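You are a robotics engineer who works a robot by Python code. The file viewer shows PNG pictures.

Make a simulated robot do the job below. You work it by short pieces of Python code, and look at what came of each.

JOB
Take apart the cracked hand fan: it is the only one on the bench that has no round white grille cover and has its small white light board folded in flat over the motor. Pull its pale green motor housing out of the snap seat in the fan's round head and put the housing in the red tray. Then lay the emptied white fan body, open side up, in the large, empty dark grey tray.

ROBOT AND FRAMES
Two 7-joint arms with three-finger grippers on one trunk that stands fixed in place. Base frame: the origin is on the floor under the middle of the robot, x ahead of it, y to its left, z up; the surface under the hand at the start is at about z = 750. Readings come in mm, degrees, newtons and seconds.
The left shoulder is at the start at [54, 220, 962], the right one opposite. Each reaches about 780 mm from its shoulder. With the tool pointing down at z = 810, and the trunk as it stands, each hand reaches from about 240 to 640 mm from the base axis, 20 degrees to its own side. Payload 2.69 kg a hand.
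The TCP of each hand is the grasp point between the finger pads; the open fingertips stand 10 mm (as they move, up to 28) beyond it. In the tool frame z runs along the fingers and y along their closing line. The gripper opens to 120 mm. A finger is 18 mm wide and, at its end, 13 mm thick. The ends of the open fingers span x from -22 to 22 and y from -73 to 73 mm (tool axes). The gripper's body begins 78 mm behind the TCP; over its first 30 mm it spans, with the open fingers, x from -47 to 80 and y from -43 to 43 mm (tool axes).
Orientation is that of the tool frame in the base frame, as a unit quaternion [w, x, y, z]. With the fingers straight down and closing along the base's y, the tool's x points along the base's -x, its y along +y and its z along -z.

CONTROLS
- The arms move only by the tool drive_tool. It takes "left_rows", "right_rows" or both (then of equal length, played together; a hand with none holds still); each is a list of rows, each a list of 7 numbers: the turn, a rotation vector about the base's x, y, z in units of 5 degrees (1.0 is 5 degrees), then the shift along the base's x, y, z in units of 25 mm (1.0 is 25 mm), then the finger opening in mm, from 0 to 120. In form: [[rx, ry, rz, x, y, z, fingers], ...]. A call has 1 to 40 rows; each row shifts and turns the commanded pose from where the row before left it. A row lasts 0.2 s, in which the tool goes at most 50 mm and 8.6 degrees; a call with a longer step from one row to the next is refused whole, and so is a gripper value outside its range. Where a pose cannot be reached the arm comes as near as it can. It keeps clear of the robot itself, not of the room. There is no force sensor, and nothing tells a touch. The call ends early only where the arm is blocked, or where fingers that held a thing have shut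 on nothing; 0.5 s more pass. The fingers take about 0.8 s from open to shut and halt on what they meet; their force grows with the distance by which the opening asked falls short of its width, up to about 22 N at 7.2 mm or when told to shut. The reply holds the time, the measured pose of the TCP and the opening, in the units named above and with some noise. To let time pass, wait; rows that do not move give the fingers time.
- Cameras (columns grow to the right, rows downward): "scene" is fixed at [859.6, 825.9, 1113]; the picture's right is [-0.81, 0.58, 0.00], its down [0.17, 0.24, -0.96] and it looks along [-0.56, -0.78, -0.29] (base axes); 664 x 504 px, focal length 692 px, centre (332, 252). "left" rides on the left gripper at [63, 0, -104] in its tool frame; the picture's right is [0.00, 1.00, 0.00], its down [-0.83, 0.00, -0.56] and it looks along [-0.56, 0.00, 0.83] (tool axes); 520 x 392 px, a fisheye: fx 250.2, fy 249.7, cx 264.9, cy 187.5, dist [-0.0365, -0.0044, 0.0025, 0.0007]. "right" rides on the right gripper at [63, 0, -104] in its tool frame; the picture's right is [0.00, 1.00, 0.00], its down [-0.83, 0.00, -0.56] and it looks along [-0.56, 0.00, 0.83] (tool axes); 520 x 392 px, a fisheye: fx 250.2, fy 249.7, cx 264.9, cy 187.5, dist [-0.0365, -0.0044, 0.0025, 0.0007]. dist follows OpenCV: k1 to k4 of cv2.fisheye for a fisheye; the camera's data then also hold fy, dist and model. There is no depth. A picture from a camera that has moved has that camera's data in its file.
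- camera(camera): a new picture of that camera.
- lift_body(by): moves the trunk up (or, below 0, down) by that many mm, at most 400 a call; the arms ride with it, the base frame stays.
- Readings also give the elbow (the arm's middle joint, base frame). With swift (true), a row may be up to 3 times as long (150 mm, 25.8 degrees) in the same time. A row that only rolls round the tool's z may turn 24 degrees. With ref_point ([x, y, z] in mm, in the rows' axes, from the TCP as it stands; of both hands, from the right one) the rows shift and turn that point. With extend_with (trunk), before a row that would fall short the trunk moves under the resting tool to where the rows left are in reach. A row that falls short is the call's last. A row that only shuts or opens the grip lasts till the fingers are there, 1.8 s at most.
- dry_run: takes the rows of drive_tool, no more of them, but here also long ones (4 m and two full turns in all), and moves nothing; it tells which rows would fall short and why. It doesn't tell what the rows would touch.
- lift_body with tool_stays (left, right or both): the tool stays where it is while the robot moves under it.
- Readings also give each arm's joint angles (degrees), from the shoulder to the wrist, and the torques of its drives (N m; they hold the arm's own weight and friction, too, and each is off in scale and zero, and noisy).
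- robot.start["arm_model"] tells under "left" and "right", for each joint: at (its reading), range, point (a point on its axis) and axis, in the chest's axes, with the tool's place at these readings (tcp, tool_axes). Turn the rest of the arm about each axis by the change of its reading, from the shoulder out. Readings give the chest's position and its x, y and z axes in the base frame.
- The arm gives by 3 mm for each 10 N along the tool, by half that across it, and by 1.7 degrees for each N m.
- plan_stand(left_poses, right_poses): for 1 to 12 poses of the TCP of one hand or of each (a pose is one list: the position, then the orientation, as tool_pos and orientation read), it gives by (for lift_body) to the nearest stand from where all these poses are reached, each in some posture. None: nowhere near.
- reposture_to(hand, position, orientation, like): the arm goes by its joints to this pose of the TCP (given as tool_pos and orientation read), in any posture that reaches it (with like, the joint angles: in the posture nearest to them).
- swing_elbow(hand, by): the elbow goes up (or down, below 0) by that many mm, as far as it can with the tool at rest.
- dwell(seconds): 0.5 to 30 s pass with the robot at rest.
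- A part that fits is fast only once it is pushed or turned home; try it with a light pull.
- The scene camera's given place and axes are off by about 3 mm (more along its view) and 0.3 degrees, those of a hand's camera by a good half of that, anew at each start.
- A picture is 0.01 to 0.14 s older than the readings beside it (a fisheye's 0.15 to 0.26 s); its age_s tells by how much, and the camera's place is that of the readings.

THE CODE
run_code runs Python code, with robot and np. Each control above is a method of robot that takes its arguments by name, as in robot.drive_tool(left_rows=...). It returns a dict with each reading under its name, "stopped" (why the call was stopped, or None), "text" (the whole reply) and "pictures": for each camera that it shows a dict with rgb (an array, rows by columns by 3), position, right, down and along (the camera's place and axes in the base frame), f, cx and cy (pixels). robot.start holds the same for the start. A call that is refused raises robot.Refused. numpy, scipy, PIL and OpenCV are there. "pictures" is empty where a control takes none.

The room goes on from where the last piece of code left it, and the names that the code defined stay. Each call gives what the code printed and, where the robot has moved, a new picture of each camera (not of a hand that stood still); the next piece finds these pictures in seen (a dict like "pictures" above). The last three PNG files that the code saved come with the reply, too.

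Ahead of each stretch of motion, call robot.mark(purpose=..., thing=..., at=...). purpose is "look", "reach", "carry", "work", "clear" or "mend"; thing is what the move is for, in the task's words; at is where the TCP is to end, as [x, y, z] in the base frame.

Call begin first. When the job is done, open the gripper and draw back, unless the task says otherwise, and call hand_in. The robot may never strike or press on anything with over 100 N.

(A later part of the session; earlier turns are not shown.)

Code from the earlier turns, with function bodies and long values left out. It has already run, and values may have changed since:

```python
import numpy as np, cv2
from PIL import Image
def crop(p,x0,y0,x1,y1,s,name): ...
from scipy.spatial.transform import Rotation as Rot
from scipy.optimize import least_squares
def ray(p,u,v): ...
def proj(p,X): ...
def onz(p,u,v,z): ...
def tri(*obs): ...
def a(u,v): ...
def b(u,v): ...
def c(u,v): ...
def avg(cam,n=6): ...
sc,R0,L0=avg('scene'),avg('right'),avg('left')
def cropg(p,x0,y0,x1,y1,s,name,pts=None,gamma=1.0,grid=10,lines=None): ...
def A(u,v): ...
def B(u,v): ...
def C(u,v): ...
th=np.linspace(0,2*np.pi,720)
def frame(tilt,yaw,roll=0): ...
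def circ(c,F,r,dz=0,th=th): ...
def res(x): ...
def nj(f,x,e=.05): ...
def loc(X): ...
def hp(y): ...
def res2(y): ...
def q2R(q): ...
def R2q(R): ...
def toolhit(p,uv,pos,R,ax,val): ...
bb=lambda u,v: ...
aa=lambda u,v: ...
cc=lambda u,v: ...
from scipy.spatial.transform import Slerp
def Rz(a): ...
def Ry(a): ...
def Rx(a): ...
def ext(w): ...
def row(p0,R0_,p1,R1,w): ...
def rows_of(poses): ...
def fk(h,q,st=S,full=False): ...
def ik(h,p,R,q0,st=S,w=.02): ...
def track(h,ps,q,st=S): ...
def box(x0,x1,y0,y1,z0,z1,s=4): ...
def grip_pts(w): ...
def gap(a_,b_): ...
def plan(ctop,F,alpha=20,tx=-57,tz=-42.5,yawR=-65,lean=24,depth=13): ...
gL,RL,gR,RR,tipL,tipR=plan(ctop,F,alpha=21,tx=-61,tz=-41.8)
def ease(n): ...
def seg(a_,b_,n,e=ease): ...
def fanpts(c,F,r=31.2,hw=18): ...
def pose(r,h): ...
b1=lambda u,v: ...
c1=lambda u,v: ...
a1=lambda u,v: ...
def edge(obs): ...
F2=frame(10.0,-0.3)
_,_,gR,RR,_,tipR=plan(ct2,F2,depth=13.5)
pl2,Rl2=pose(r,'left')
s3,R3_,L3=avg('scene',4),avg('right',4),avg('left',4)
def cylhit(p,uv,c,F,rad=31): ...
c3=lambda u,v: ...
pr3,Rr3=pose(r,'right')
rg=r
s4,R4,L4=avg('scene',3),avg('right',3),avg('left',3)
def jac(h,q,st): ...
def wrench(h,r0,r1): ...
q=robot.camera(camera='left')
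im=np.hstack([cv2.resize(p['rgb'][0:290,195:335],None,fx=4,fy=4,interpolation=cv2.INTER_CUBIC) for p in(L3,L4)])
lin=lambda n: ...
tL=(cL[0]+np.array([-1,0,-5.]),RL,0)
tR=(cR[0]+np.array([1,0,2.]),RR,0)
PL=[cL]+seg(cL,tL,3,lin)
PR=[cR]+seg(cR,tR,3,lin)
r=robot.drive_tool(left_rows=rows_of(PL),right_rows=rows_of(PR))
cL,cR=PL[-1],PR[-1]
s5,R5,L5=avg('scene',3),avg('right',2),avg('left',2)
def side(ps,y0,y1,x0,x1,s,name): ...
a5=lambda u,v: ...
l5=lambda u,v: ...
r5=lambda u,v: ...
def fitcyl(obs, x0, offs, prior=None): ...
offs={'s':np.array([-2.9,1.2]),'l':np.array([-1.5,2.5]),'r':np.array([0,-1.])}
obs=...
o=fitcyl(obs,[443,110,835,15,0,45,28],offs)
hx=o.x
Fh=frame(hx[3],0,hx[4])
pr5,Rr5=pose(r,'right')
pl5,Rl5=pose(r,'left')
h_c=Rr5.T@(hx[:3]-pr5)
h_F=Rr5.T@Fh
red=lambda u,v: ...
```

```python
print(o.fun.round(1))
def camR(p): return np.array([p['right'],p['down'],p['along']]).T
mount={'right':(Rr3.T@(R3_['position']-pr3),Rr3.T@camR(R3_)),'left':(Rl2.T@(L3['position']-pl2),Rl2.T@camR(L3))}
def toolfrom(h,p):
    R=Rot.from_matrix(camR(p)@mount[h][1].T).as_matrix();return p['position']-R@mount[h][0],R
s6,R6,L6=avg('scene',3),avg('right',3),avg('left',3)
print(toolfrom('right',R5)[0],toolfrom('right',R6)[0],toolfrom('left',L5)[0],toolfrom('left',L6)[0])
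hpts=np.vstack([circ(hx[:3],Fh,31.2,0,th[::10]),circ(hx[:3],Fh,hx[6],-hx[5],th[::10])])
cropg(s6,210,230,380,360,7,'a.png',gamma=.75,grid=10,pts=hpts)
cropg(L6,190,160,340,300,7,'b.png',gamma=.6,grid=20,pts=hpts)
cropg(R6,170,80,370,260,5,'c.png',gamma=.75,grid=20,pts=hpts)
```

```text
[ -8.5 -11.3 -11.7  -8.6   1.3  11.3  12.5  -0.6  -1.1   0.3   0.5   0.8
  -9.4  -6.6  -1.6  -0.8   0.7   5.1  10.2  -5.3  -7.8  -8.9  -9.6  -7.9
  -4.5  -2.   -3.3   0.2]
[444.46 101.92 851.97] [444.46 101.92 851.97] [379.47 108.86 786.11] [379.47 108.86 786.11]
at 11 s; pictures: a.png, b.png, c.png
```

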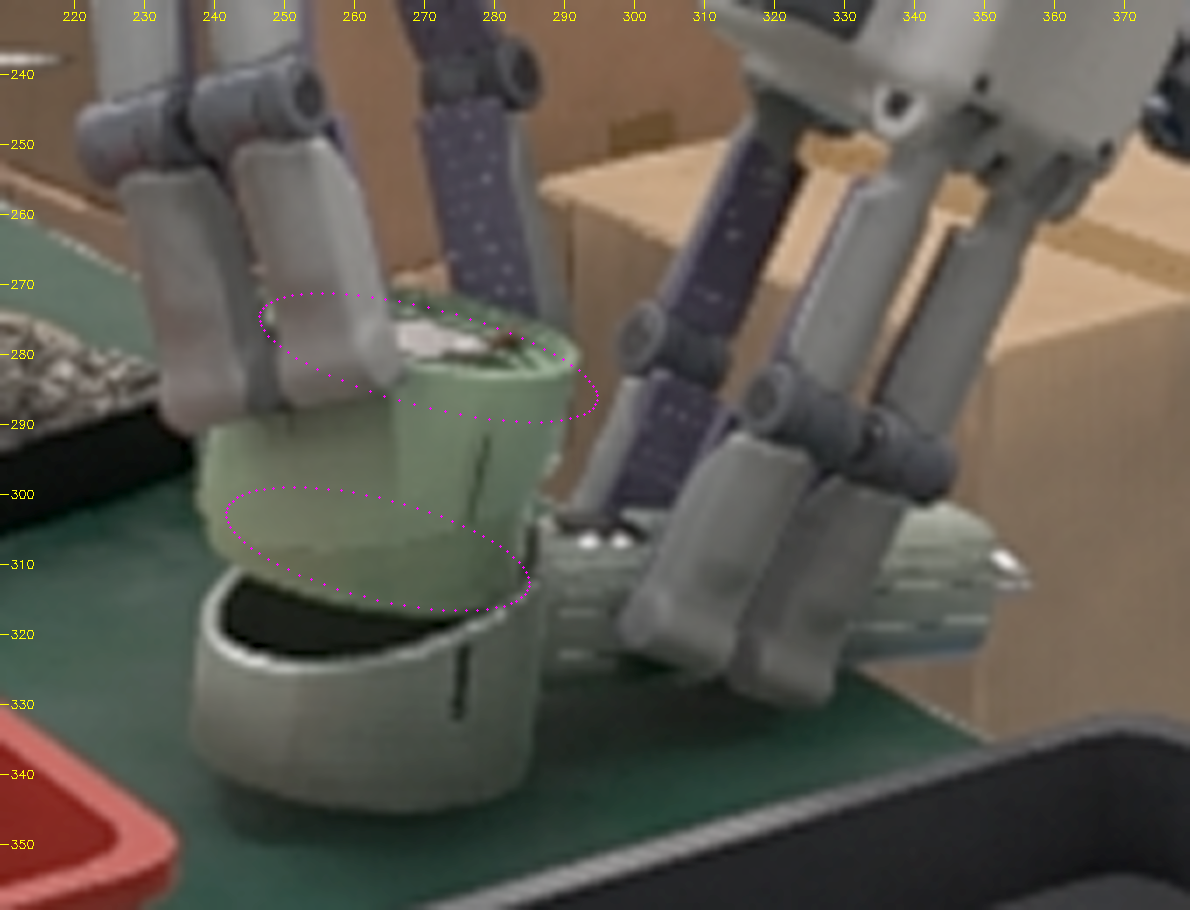

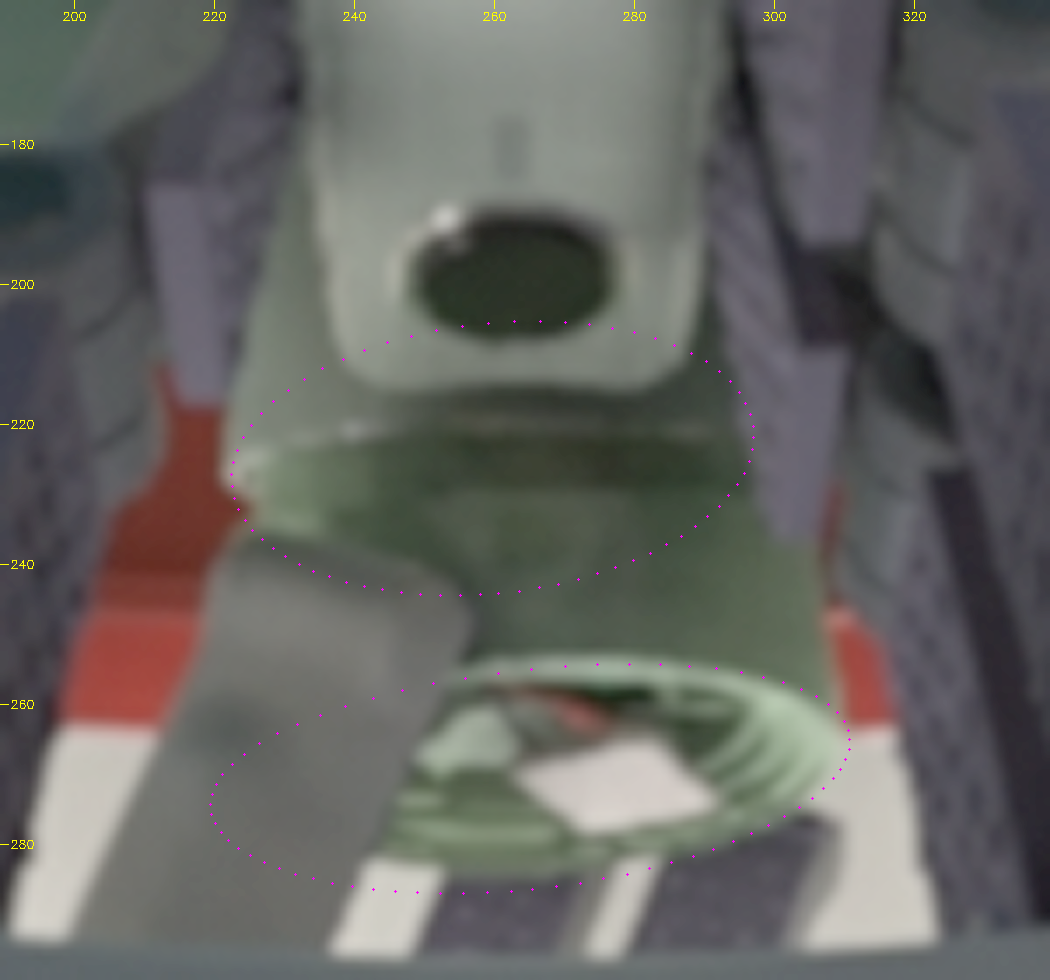

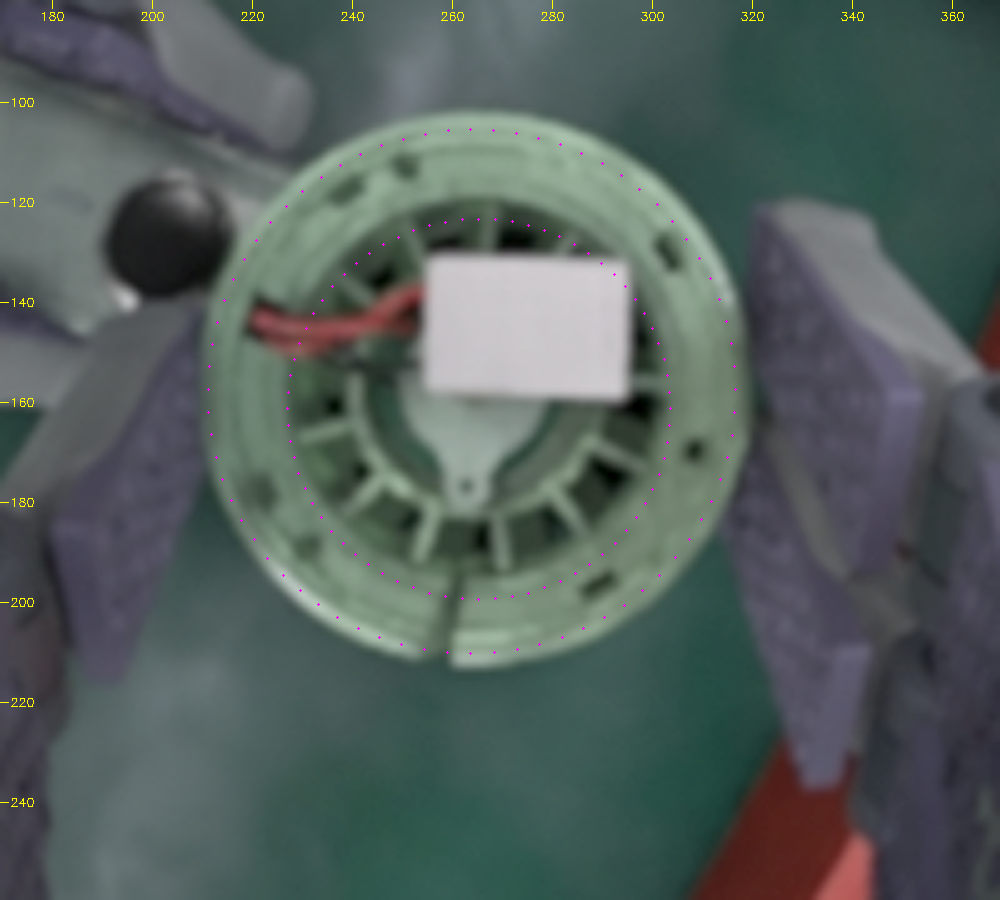

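```python
offs={'s':np.array([-2.9,1.2]),'r':np.array([0,-1.])}
obs2=[obs[0],obs[1],obs[3]]
o=fitcyl(obs2,[443,110,836,14,0,45,28],offs);print(o.x,o.fun.round(1))
hx=o.x;Fh=frame(hx[3],0,hx[4])
h_c=Rr5.T@(hx[:3]-pr5);h_F=Rr5.T@Fh;print(h_c,h_F[:,2])
print(Rot.from_matrix(toolfrom('left',L6)[1]@Rl5.T).as_rotvec(degrees=True),Rot.from_matrix(toolfrom('right',R6)[1]@Rr5.T).as_rotvec(degrees=True))
print(tri((s5,*(np.array(a5(437,338))-offs['s'])),(R5,*r5(1063,260))),tri((L6,*c3(615,785)),(R5,*r5(1063,260))))
print('edge now',onz(L6,*l5(620,340),750),'edge before',onz(L3,*l5(620,357),750))
```

```text
[443.64 109.5  834.65  12.42  -3.17  44.96  27.78] [ 1.5 -0.3 -0.5  0.2 -0.4 -0.2 -0.4  0.4  0.1  0.4 -0.3 -0.5 -0.5 -0.6
  0.1 -0.5 -0.9 -0.5  0.1 -0.6 -0.2]
[-0.01 -1.27 16.62] [ 0.47 -0.01 -0.88]
[ 0.04 -0.05  0.1 ] [-0.09  0.05  0.08]
(array([444.6, 119. , 835.1]), [0.9, 0.9]) (array([447.5, 118.1, 825.5]), [0.6, 0.6])
edge now [351.54  82.13 750.  ] edge before [354.1   83.36 750.  ]
at 11 s; pictures: none, as the robot has not moved
```

```python
from scipy.interpolate import CubicSpline
def level(R,axis_tool):
    a_=R@axis_tool;v=np.cross(a_,[0,0,1.]);return Rot.from_rotvec(v/np.linalg.norm(v)*np.arccos(a_[2])).as_matrix()@R
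R3=level(Rz(-80)@RR,h_F[:,2]);c3_=np.array([622,45,752.5+45]);p3=c3_-R3@h_c
def bez(P_,s):
    P_=np.array(P_,float)
    while len(P_)>1: P_=P_[:-1]*(1-s)+P_[1:]*s
    return P_[0]
up=cR[0]+F2[:,2]*34
PR=[cR,(cR[0]+F2[:,2]*9,RR,0),(cR[0]+F2[:,2]*20,RR,0),(up,RR,0)]
end=p3+[0,0,22];ctrl=[up,up+F2[:,2]*38,end+[0,0,105],end]
sl=Slerp([0,1],Rot.from_matrix([RR,R3]));n=14
for s,e in zip(np.r_[np.linspace(0,.965,n)[1:],1],ease(n)): PR.append((bez(ctrl,s),sl(min(e,1)).as_matrix(),0))
PL=[cL]+[(cL[0]+[0,0,4.],RL,0)]*(len(PR)-1)
for p in PR:
    c_=p[0]+p[1]@h_c;bt=circ(c_,p[1]@h_F,31,-45);print(c_.round(0),round(bt[:,2].min()),round(gap((pl2,Rl2,34),(p[0],p[1],62))))
rl,rr=rows_of(PL),rows_of(PR);print(np.linalg.norm(np.array(rr)[:,:3],axis=1).max()*5)
print(robot.dry_run(right_rows=rows_of(PR+[(p3,R3,0),(p3-R3[:,2]*90,R3,80)]))['text'])
```

```text
[443. 109. 828.] 777 26
[442. 109. 837.] 786 28
[440. 109. 848.] 797 24
[437. 109. 862.] 811 20
[439. 108. 870.] 819 23
[446. 106. 877.] 827 29
[458. 102. 884.] 834 41
[474.  96. 889.] 839 57
[492.  90. 892.] 843 76
[512.  84. 894.] 845 95
[533.  76. 894.] 845 113
[553.  69. 891.] 843 131
[573.  63. 885.] 838 149
[590.  56. 877.] 830 165
[605.  51. 865.] 819 170
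[615.  48. 849.] 804 171
[621.  45. 830.] 785 167
[622.  45. 820.] 774 161
7.384367814484591
every row is in reach
at 11 s; pictures: scene
```

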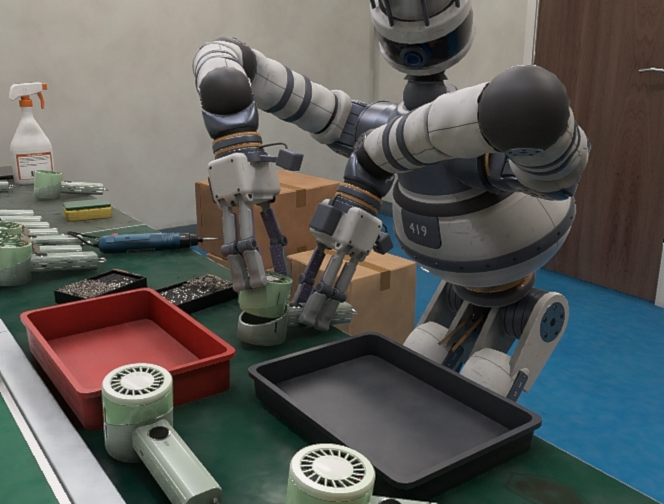

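```python
robot.mark(purpose="carry",thing="motor housing to the red tray",at=[float(v) for v in p3])
r=robot.drive_tool(left_rows=rl,right_rows=rr);print(r['text']);cL,cR=PL[-1],PR[-1];print(cL[0],cR[0],R2q(cR[1]))
s7,R7,L7=avg('scene',4),avg('right',3),avg('left',3)
pr7,Rr7=pose(r,'right');pl7,Rl7=pose(r,'left')
cropg(s7,15,270,185,400,7,'a.png',gamma=.75,grid=10)
cropg(s7,210,260,380,360,7,'b.png',gamma=.75,grid=10)
side((L3,L7),0,290,195,335,4,'c.png')
```

```text
time_s: 14.5
left_tool_pos: [378.6, 111.1, 786.6]
left_orientation: [0.266, -0.003, 0.964, 0.001]
left_width: 32.9
left_joint angles: [140.3, 35.6, 71.2, 141.3, 67.5, 80.9, -71.2]
left_joint torques: [8.8, -0.86, 5.48, -1.44, -0.89, 0.2, 0.01]
left_elbow: [290.8, 366.5, 1052.1]
right_tool_pos: [616.8, 40.5, 835.8]
right_orientation: [-0.076, 0.927, 0.287, 0.23]
right_width: 62.0
right_joint angles: [142.9, -2.4, 51.4, 54.8, 130.0, 49.2, 10.6]
right_joint torques: [15.12, 2.2, 3.77, -4.77, -0.01, -0.61, -0.13]
right_elbow: [323.9, -186.4, 1070.3]
left joints allow a turn about the tool's z of: [110.0, -260.0]
right joints allow a turn about the tool's z of: [170.0, -190.0]
trunk travel left (down, up): [-334.0, 104.0]
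chest position: [36.1, -0.9, 972.6]
chest axes: [[0.8872, 0.0, -0.4614], [0.0, 1.0, 0.0], [0.4614, 0.0, 0.8872]]
[377.97 110.76 786.78] [616.44  39.39 834.18] [-0.07782181683858842, 0.9275651580636408, 0.28580412106182657, 0.22777762566676943]
at 15 s; pictures: scene, right, a.png, b.png, c.png
```

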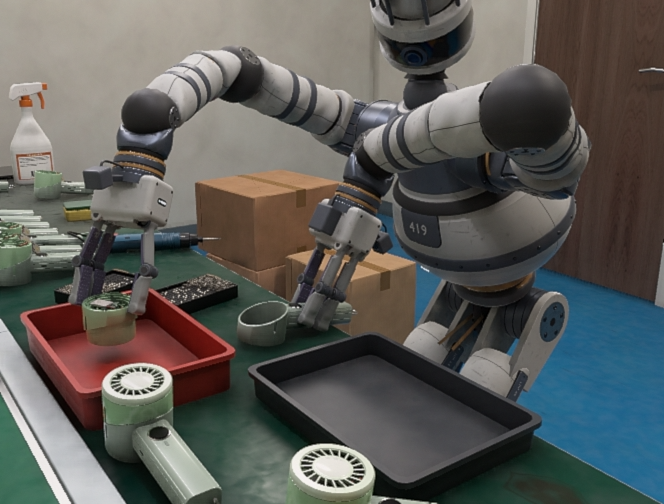

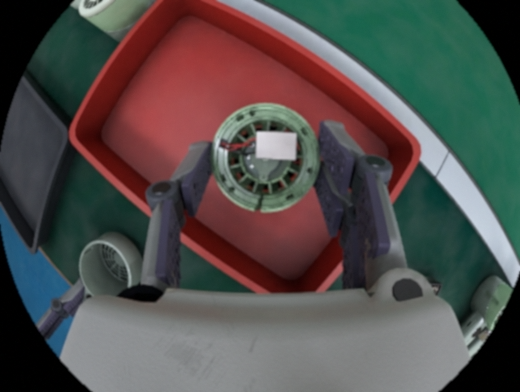

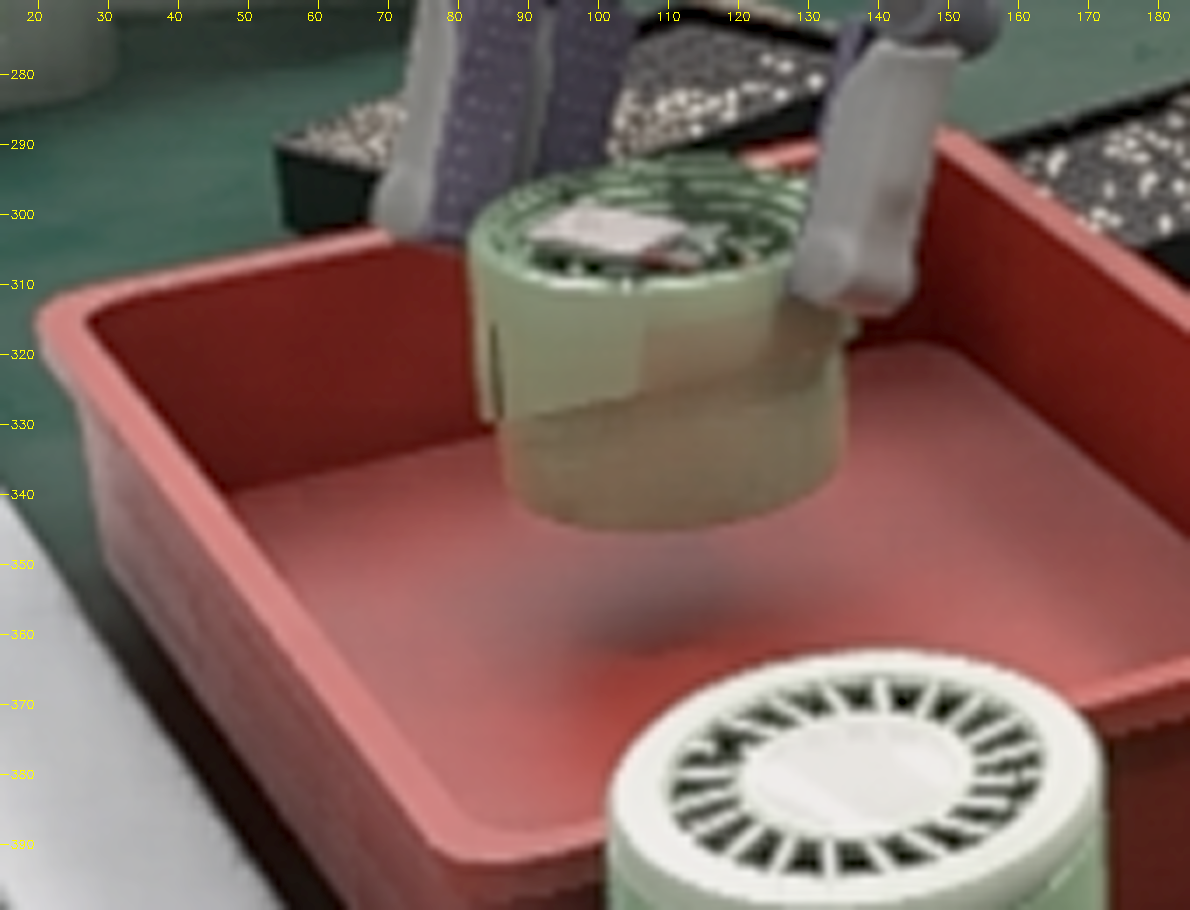

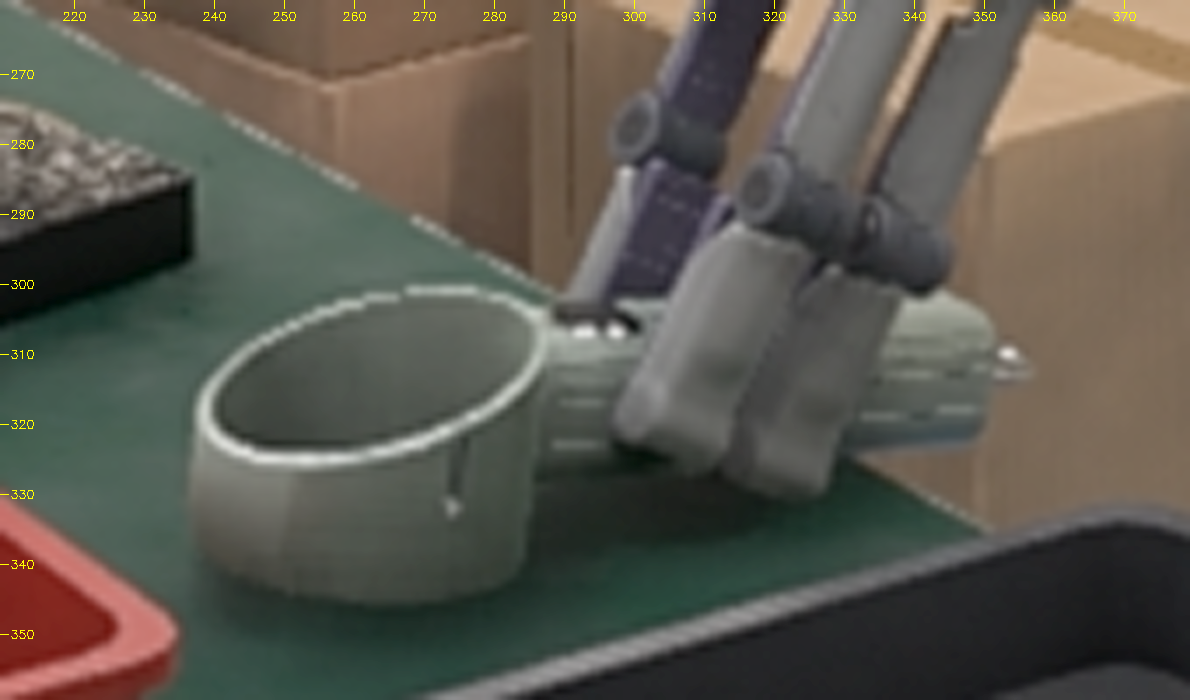

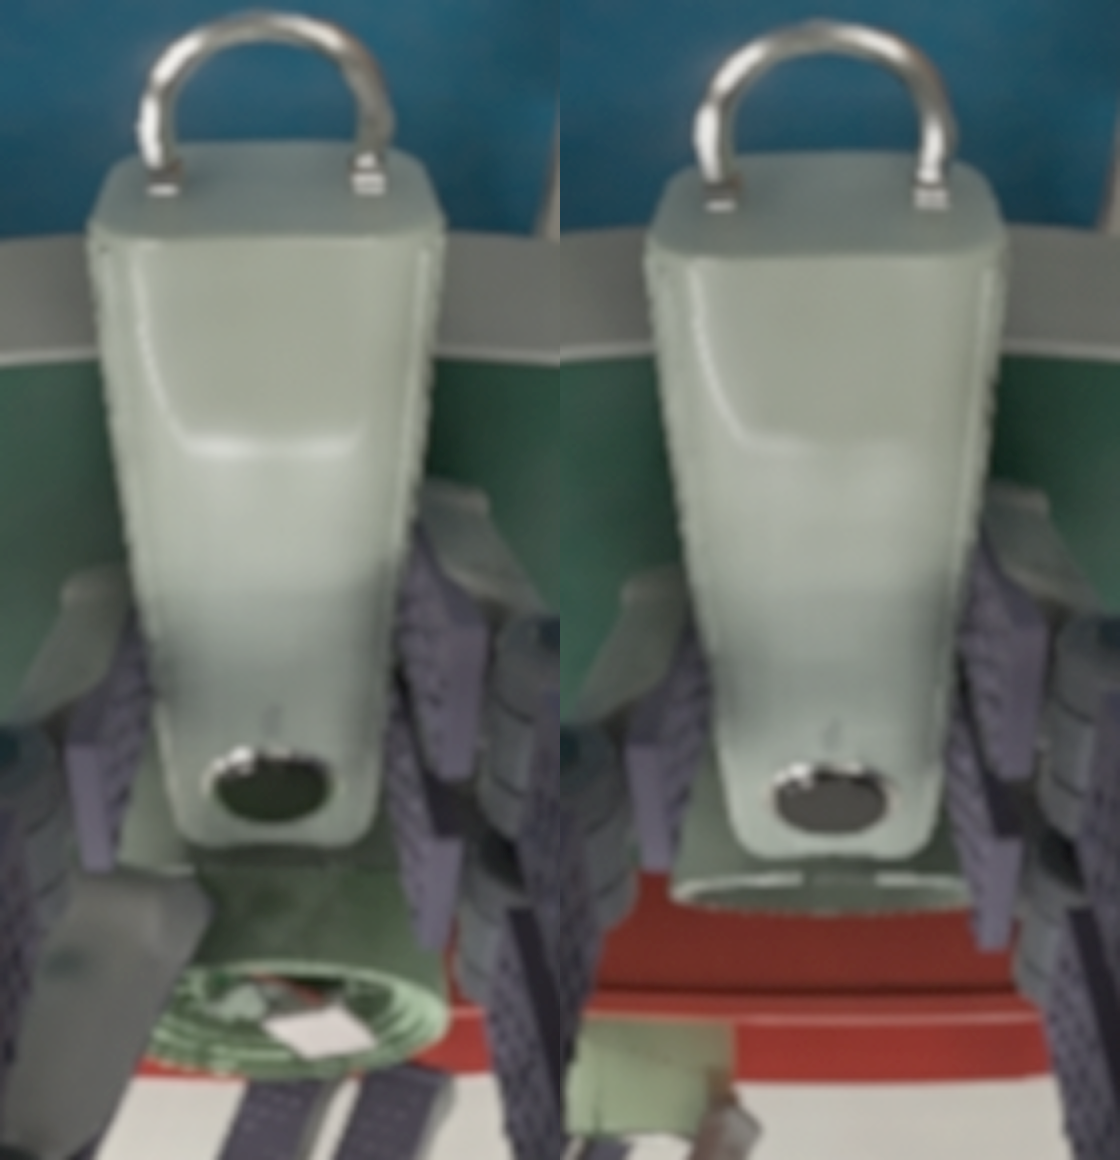

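```python
a7=lambda u,v:(15+u/7-.5,270+v/7-.5)
obs7=[(s7,'s','top',[a7(467,238),a7(500,195),a7(570,168),a7(690,153),a7(780,164),a7(520,281),a7(620,293),a7(740,280)]),
      (s7,'s','bot',[a7(510,490),a7(570,524),a7(650,533),a7(750,520),a7(820,485),a7(846,445)]),
      (R7,'r','top',obs[3][3])]
o=fitcyl(obs7,[622,45,820,0,0,45,28],offs);print(o.x,o.fun.round(1));print(pr7+Rr7@h_c)
def rect(x0,x1,y0,y1,z,s=5):
    return np.array([[x_,y_,z] for x_ in np.arange(x0,x1,s) for y_ in(y0,y1)]+[[x_,y_,z] for y_ in np.arange(y0,y1,s) for x_ in(x0,x1)])
cropg(R7,60,0,430,310,3,'a.png',gamma=.75,grid=20)
side((R5,R7),80,240,180,350,4,'c.png')
```

```text
[623.89  45.79 820.73   1.83  -3.    44.66  27.98] [-2.  -0.7 -0.2 -0.1  0.8 -1.2  0.1  0.9 -0.6 -0.3 -0.3 -0.1  1.2  0.2
  0.4  0.5  0.9  0.  -0.6 -0.5  0.  -0.3 -0. ]
[622.43  46.08 821.13]
at 15 s; pictures: a.png, c.png
```

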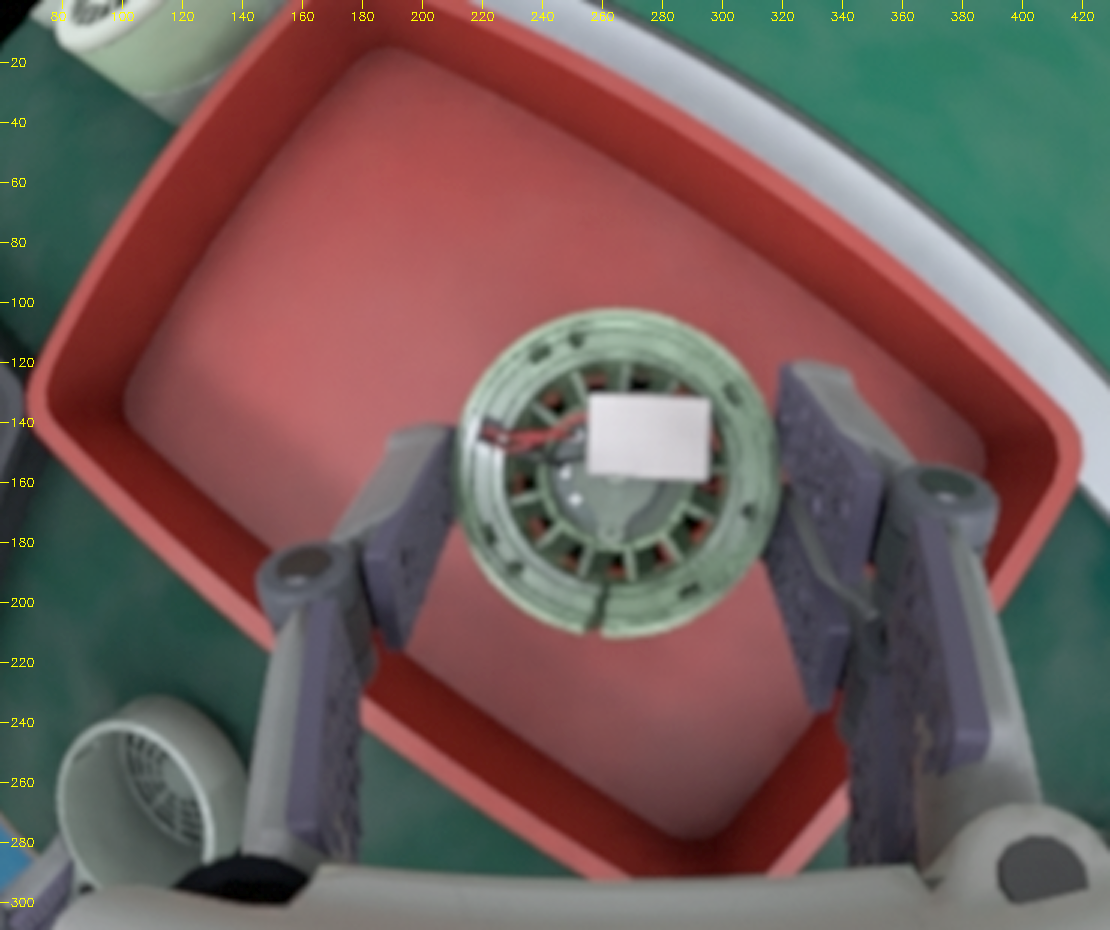

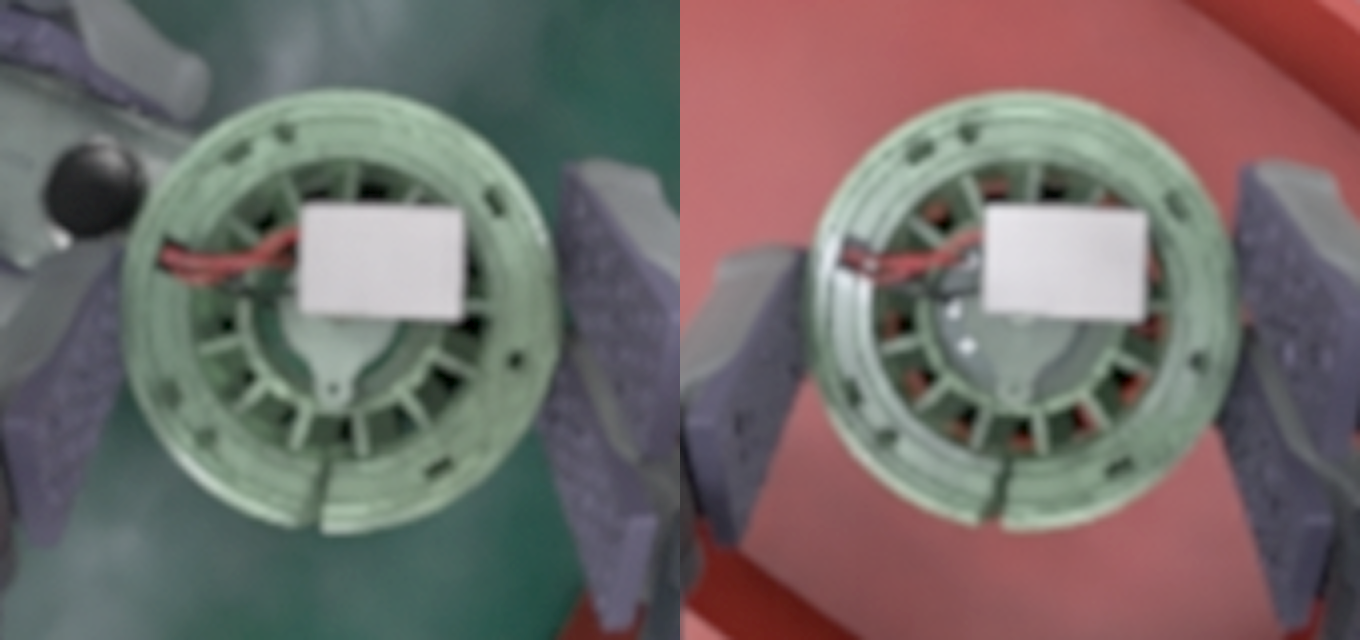

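```python
Fh=frame(o.x[3]*.7,0,o.x[4]*.7)
R3b=Fh.T@cR[1];p3b=cR[0]+cR[1]@h_c-R3b@h_c+[0,0,-23.8]
robot.mark(purpose="carry",thing="motor housing to the red tray",at=[float(v) for v in p3b])
PR=[cR]+seg(cR,(p3b,R3b,0),4,lambda n:np.array([.3,.62,.86,1]))
r0=r;r=robot.drive_tool(right_rows=rows_of(PR));print(r['text']);cR=PR[-1];print(cR[0],wrench('right',r0,r)[0])
s8,R8=avg('scene',3),avg('right',2)
cropg(s8,15,270,185,400,7,'a.png',gamma=.75,grid=10)
side((R7,R8),80,240,180,350,4,'c.png')
```

```text
time_s: 15.8
left_tool_pos: [378.4, 111.0, 786.5]
left_orientation: [0.266, -0.003, 0.964, 0.001]
left_width: 32.9
left_joint angles: [140.3, 35.6, 71.1, 141.3, 67.5, 80.9, -71.1]
left_joint torques: [9.03, -1.7, 5.42, -0.83, -0.81, 0.32, 0.07]
left_elbow: [290.8, 366.5, 1052.1]
right_tool_pos: [617.2, 39.6, 812.1]
right_orientation: [-0.095, 0.928, 0.282, 0.225]
right_width: 62.0
right_joint angles: [139.9, -1.1, 51.8, 55.3, 129.9, 46.8, 10.0]
right_joint torques: [13.57, 0.98, 2.89, -3.08, 0.07, -0.43, 0.02]
right_elbow: [329.5, -191.6, 1056.7]
right joints allow a turn about the tool's z of: [170.0, -190.0]
trunk travel left (down, up): [-334.0, 104.0]
chest position: [35.8, -0.9, 972.7]
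chest axes: [[0.8874, 0.0, -0.461], [0.0, 1.0, 0.0], [0.461, 0.0, 0.8874]]
[616.77  38.86 810.29] [-7.19 -1.13 -4.31  0.37 -1.61 -0.58]
at 16 s; pictures: scene, right, a.png, c.png
```

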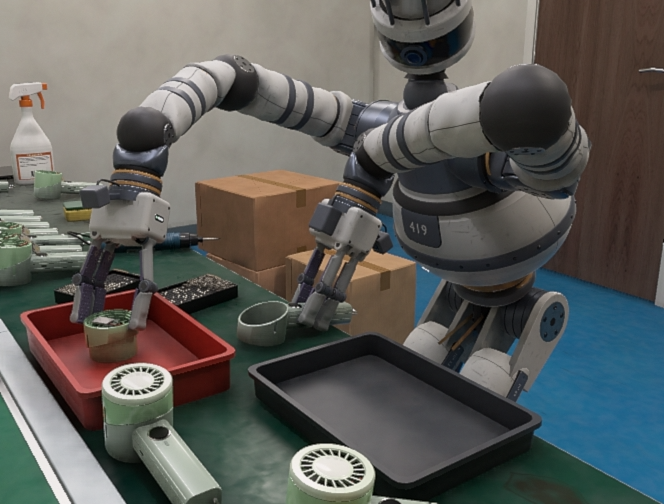

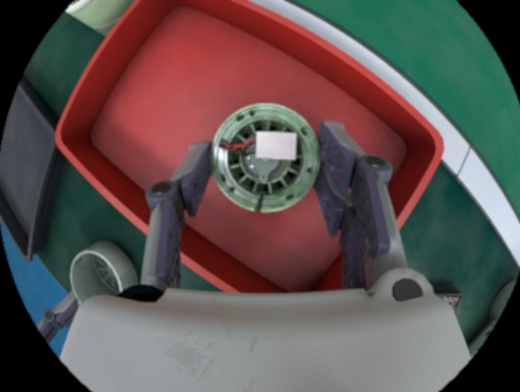

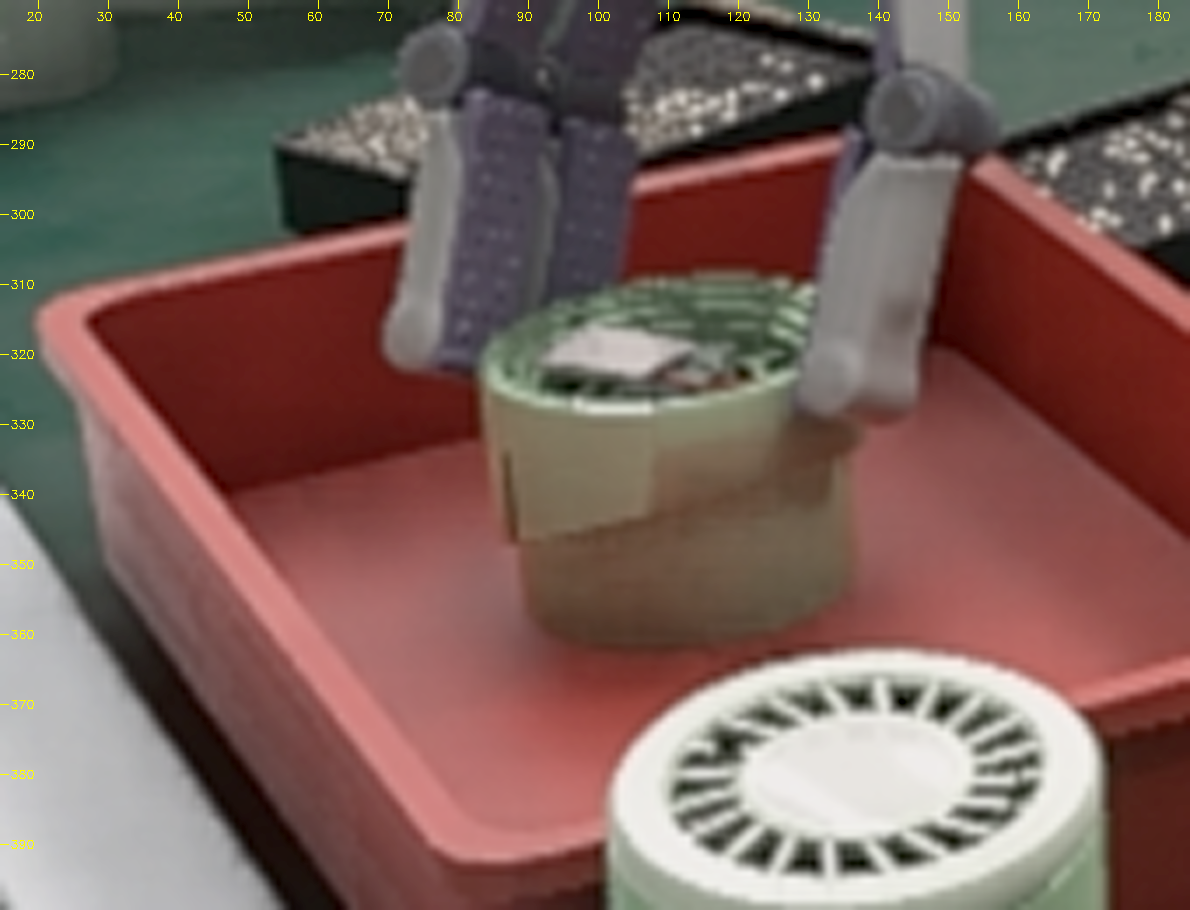

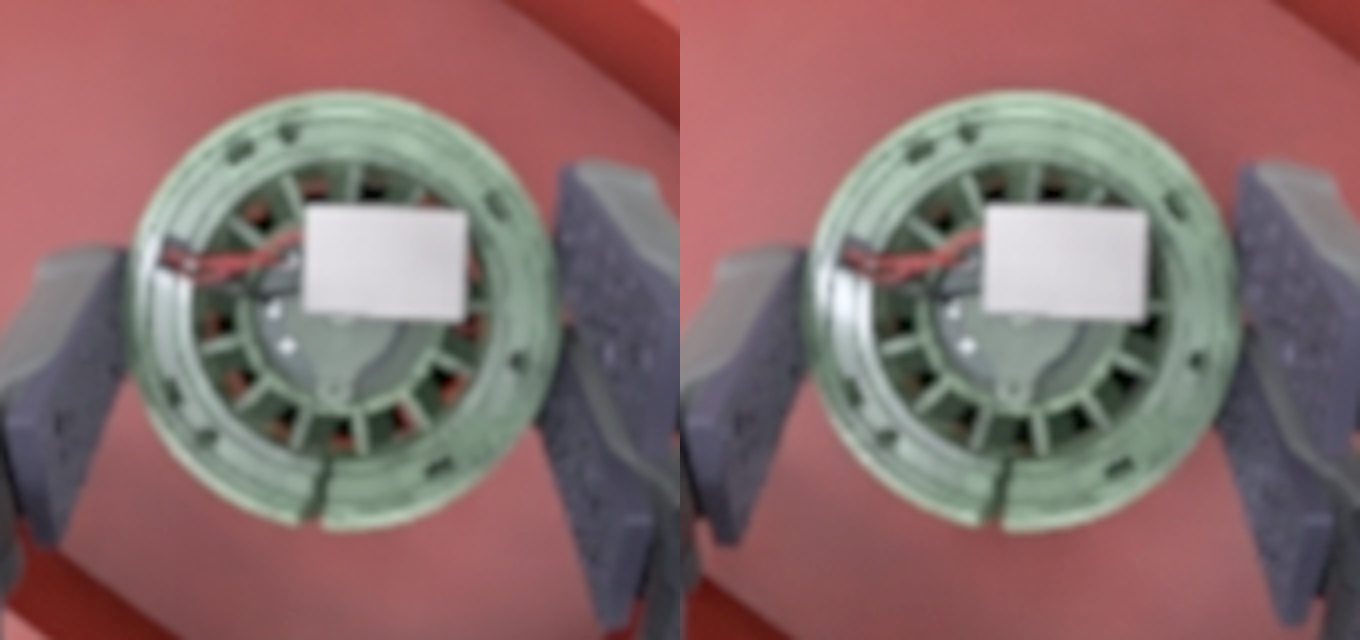

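```python
endR=cR[0]+np.array([-60,-55,105.])
robot.mark(purpose="clear",thing="motor housing in the red tray",at=[float(v) for v in endR])
PR=[cR,(cR[0],cR[1],84)]+[(bez([cR[0],cR[0]+[-5,-4,60],endR],s),cR[1],84) for s in ease(6)]
r=robot.drive_tool(right_rows=rows_of(PR));print(r['text']);cR=PR[-1]
s9,R9,L9=avg('scene',3),avg('right',2),avg('left',2)
cropg(s9,15,270,185,400,7,'a.png',gamma=.75,grid=10)
# body pose: rest pose on the bench, shifted ~3 mm forward
pl9,Rl9=pose(r,'left')
Fb=frame(9.5,-0.2);cb=np.array([449.5,110.6,815.0])
b_c=Rl9.T@(cb-pl9);b_F=Rl9.T@Fb
l9=lambda u,v:(195+(u-560)/4-.5+2.3,v/4-.5-2.5)
print('handle end top',toolhit(L9,l9(828,254),cb,Fb,2,-20.5),'bottom',toolhit(L9,l9(828,153),cb,Fb,2,-48.5),'ring',toolhit(L9,l9(828,20),cb,Fb,2,-35))
bp=np.vstack([circ(np.zeros(3),np.eye(3),31.3,-61,th[::20]),[[x_,y_,-48.7] for x_ in np.arange(-135,-30,8.) for y_ in(-15,15)],[[-152,0,-36]]])
Fe=frame(6.8,90);ce=np.array([455,352+60,0.]);ce[2]=752.5-(bp@Fe.T)[:,2].min()
Re=Fe@b_F.T;pe=ce-Re@b_c;print(ce,pe,'finger low',(grip_pts(33)@Re.T+pe)[:,2].min())
endL=pe+[0,0,18];n=16
ctrl=[cL[0],cL[0]+[5,0,95],endL+[-5,-30,75],endL];sl=Slerp([0,1],Rot.from_matrix([cL[1],Re]))
es=np.cumsum([.0,.4,.8]+[1]*11+[.7,.3]);es/=es[-1]
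PL=[cL]+[(bez(ctrl,s),sl(min(e,1)).as_matrix(),0) for s,e in zip(ease(n),es)]
for p in PL:
    c_=p[0]+p[1]@b_c;w_=bp@(p[1]@b_F).T+c_;print(p[0].round(0),c_.round(0),w_[-1].round(0),round(w_[:,2].min()))
rl=rows_of(PL);print(np.linalg.norm(np.array(rl)[:,:3],axis=1).max()*5)
print(robot.dry_run(left_rows=rows_of(PL+[(pe,Re,0),(pe+[0,0,60],Re,60),(pe+[-25,0,120],Re,60)]))['text'])
```

```text
time_s: 18.4
left_tool_pos: [378.3, 111.0, 786.5]
left_orientation: [0.266, -0.003, 0.964, 0.001]
left_width: 32.9
left_joint angles: [140.5, 35.6, 71.3, 141.4, 67.7, 81.0, -71.1]
left_joint torques: [9.65, -1.85, 5.55, -0.84, -0.8, 0.28, 0.03]
left_elbow: [290.8, 366.5, 1052.1]
right_tool_pos: [557.9, -16.2, 915.0]
right_orientation: [-0.1, 0.928, 0.28, 0.224]
right_width: 83.7
right_joint angles: [158.6, 13.8, 54.1, 78.4, 130.5, 51.5, 15.3]
right_joint torques: [13.08, 0.86, 5.07, -4.57, 0.03, -0.6, -0.13]
right_elbow: [283.0, -266.4, 1138.8]
right joints allow a turn about the tool's z of: [170.0, -190.0]
trunk travel left (down, up): [-334.0, 104.0]
chest position: [36.7, 0.8, 971.8]
chest axes: [[0.8866, -0.0001, -0.4625], [0.0, 1.0, -0.0001], [0.4625, 0.0001, 0.8866]]
handle end top [-133.9   -1.1  -20.5] bottom [-133.6   -1.2  -48.5] ring [-152.7   -1.2  -35. ]
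[455.   412.   816.84] [454.85 339.54 791.73] finger low 756.5868746401803
[378. 111. 787.] [449. 110. 815.] [305. 111. 755.] 745
[379. 112. 797.] [450. 111. 825.] [306. 112. 765.] 755
[380. 115. 808.] [452. 117. 837.] [308. 111. 776.] 766
[383. 121. 820.] [454. 131. 849.] [311. 111. 789.] 779
[387. 131. 833.] [456. 149. 860.] [317. 112. 801.] 791
[393. 146. 844.] [459. 173. 871.] [325. 119. 812.] 802
[400. 166. 852.] [463. 200. 880.] [336. 131. 821.] 811
[408. 189. 859.] [466. 230. 886.] [348. 146. 828.] 818
[416. 214. 862.] [470. 262. 889.] [362. 164. 832.] 821
[425. 240. 862.] [472. 294. 889.] [377. 184. 832.] 821
[433. 264. 859.] [473. 324. 885.] [392. 203. 829.] 818
[440. 286. 853.] [473. 350. 879.] [406. 221. 823.] 813
[446. 305. 845.] [471. 372. 871.] [420. 235. 816.] 805
[450. 319. 836.] [467. 389. 862.] [432. 247. 807.] 796
[452. 329. 827.] [461. 401. 852.] [444. 255. 798.] 787
[454. 336. 818.] [457. 408. 843.] [452. 262. 789.] 778
[455. 340. 810.] [455. 412. 835.] [455. 265. 781.] 770
6.8478632349076385
every row is in reach
at 18 s; pictures: scene, right, a.png
```

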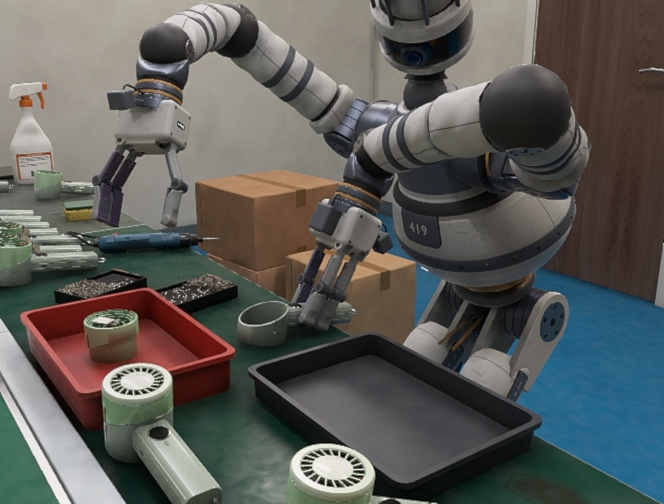

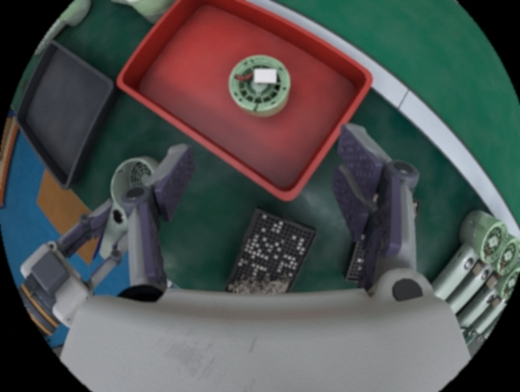

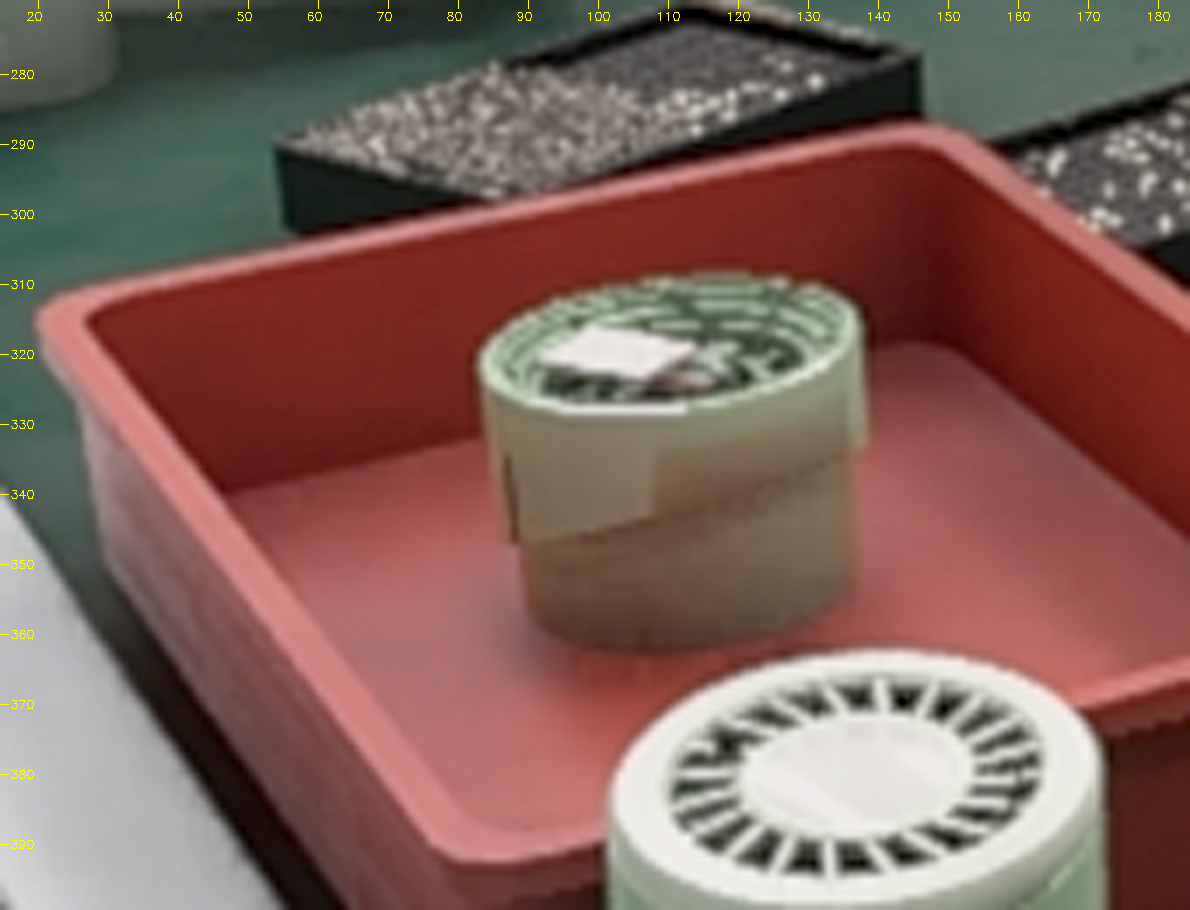

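```python
robot.mark(purpose="carry",thing="emptied white fan body to the dark grey tray",at=[float(v) for v in pe])
r=robot.drive_tool(left_rows=rl);print(r['text']);cL=PL[-1];print(cL[0],R2q(cL[1]))
s10,L10=avg('scene',4),avg('left',3)
pl10,Rl10=pose(r,'left');c10=pl10+Rl10@b_c;F10=Rl10@b_F
t_=np.linspace(0,2*np.pi,60)
mp=np.vstack([bp@F10.T+c10,circ(c10,F10,31.3,0,t_)+np.outer(-27.5-11.5*np.cos(t_),F10[:,2])])
s10o=dict(s10);s10o['cx']-=2.9;s10o['cy']+=1.2
cropg(s10o,290,320,490,460,6,'a.png',gamma=.7,grid=10,pts=mp)
side((L9,L10),0,290,195,335,4,'c.png');print((bp@F10.T+c10)[:,2].min())
```

```text
time_s: 22.0
left_tool_pos: [454.0, 339.1, 810.8]
left_orientation: [-0.169, 0.688, -0.684, -0.174]
left_width: 32.9
left_joint angles: [142.7, 46.9, 64.0, 100.1, 87.1, 101.6, -42.0]
left_joint torques: [11.64, -2.95, 6.3, -1.37, -0.68, 0.45, 0.06]
left_elbow: [256.6, 414.1, 1044.0]
right_tool_pos: [558.1, -16.1, 914.7]
right_orientation: [-0.099, 0.928, 0.281, 0.223]
right_width: 83.7
right_joint angles: [158.6, 13.7, 54.2, 78.1, 130.6, 51.8, 15.2]
right_joint torques: [12.83, 1.97, 4.76, -4.18, 0.0, -0.63, -0.03]
right_elbow: [283.7, -270.8, 1138.9]
left joints allow a turn about the tool's z of: [130.0, -210.0]
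trunk travel left (down, up): [-334.0, 104.0]
chest position: [36.0, 0.4, 970.4]
chest axes: [[0.8861, 0.0, -0.4635], [0.0, 1.0, 0.0], [0.4635, 0.0, 0.8861]]
[454.85 339.54 809.73] [-0.170858850038172, 0.6891526678744564, -0.6825814528654242, -0.17308499047947273]
771.5677185289339
at 22 s; pictures: scene, left, a.png, c.png
```

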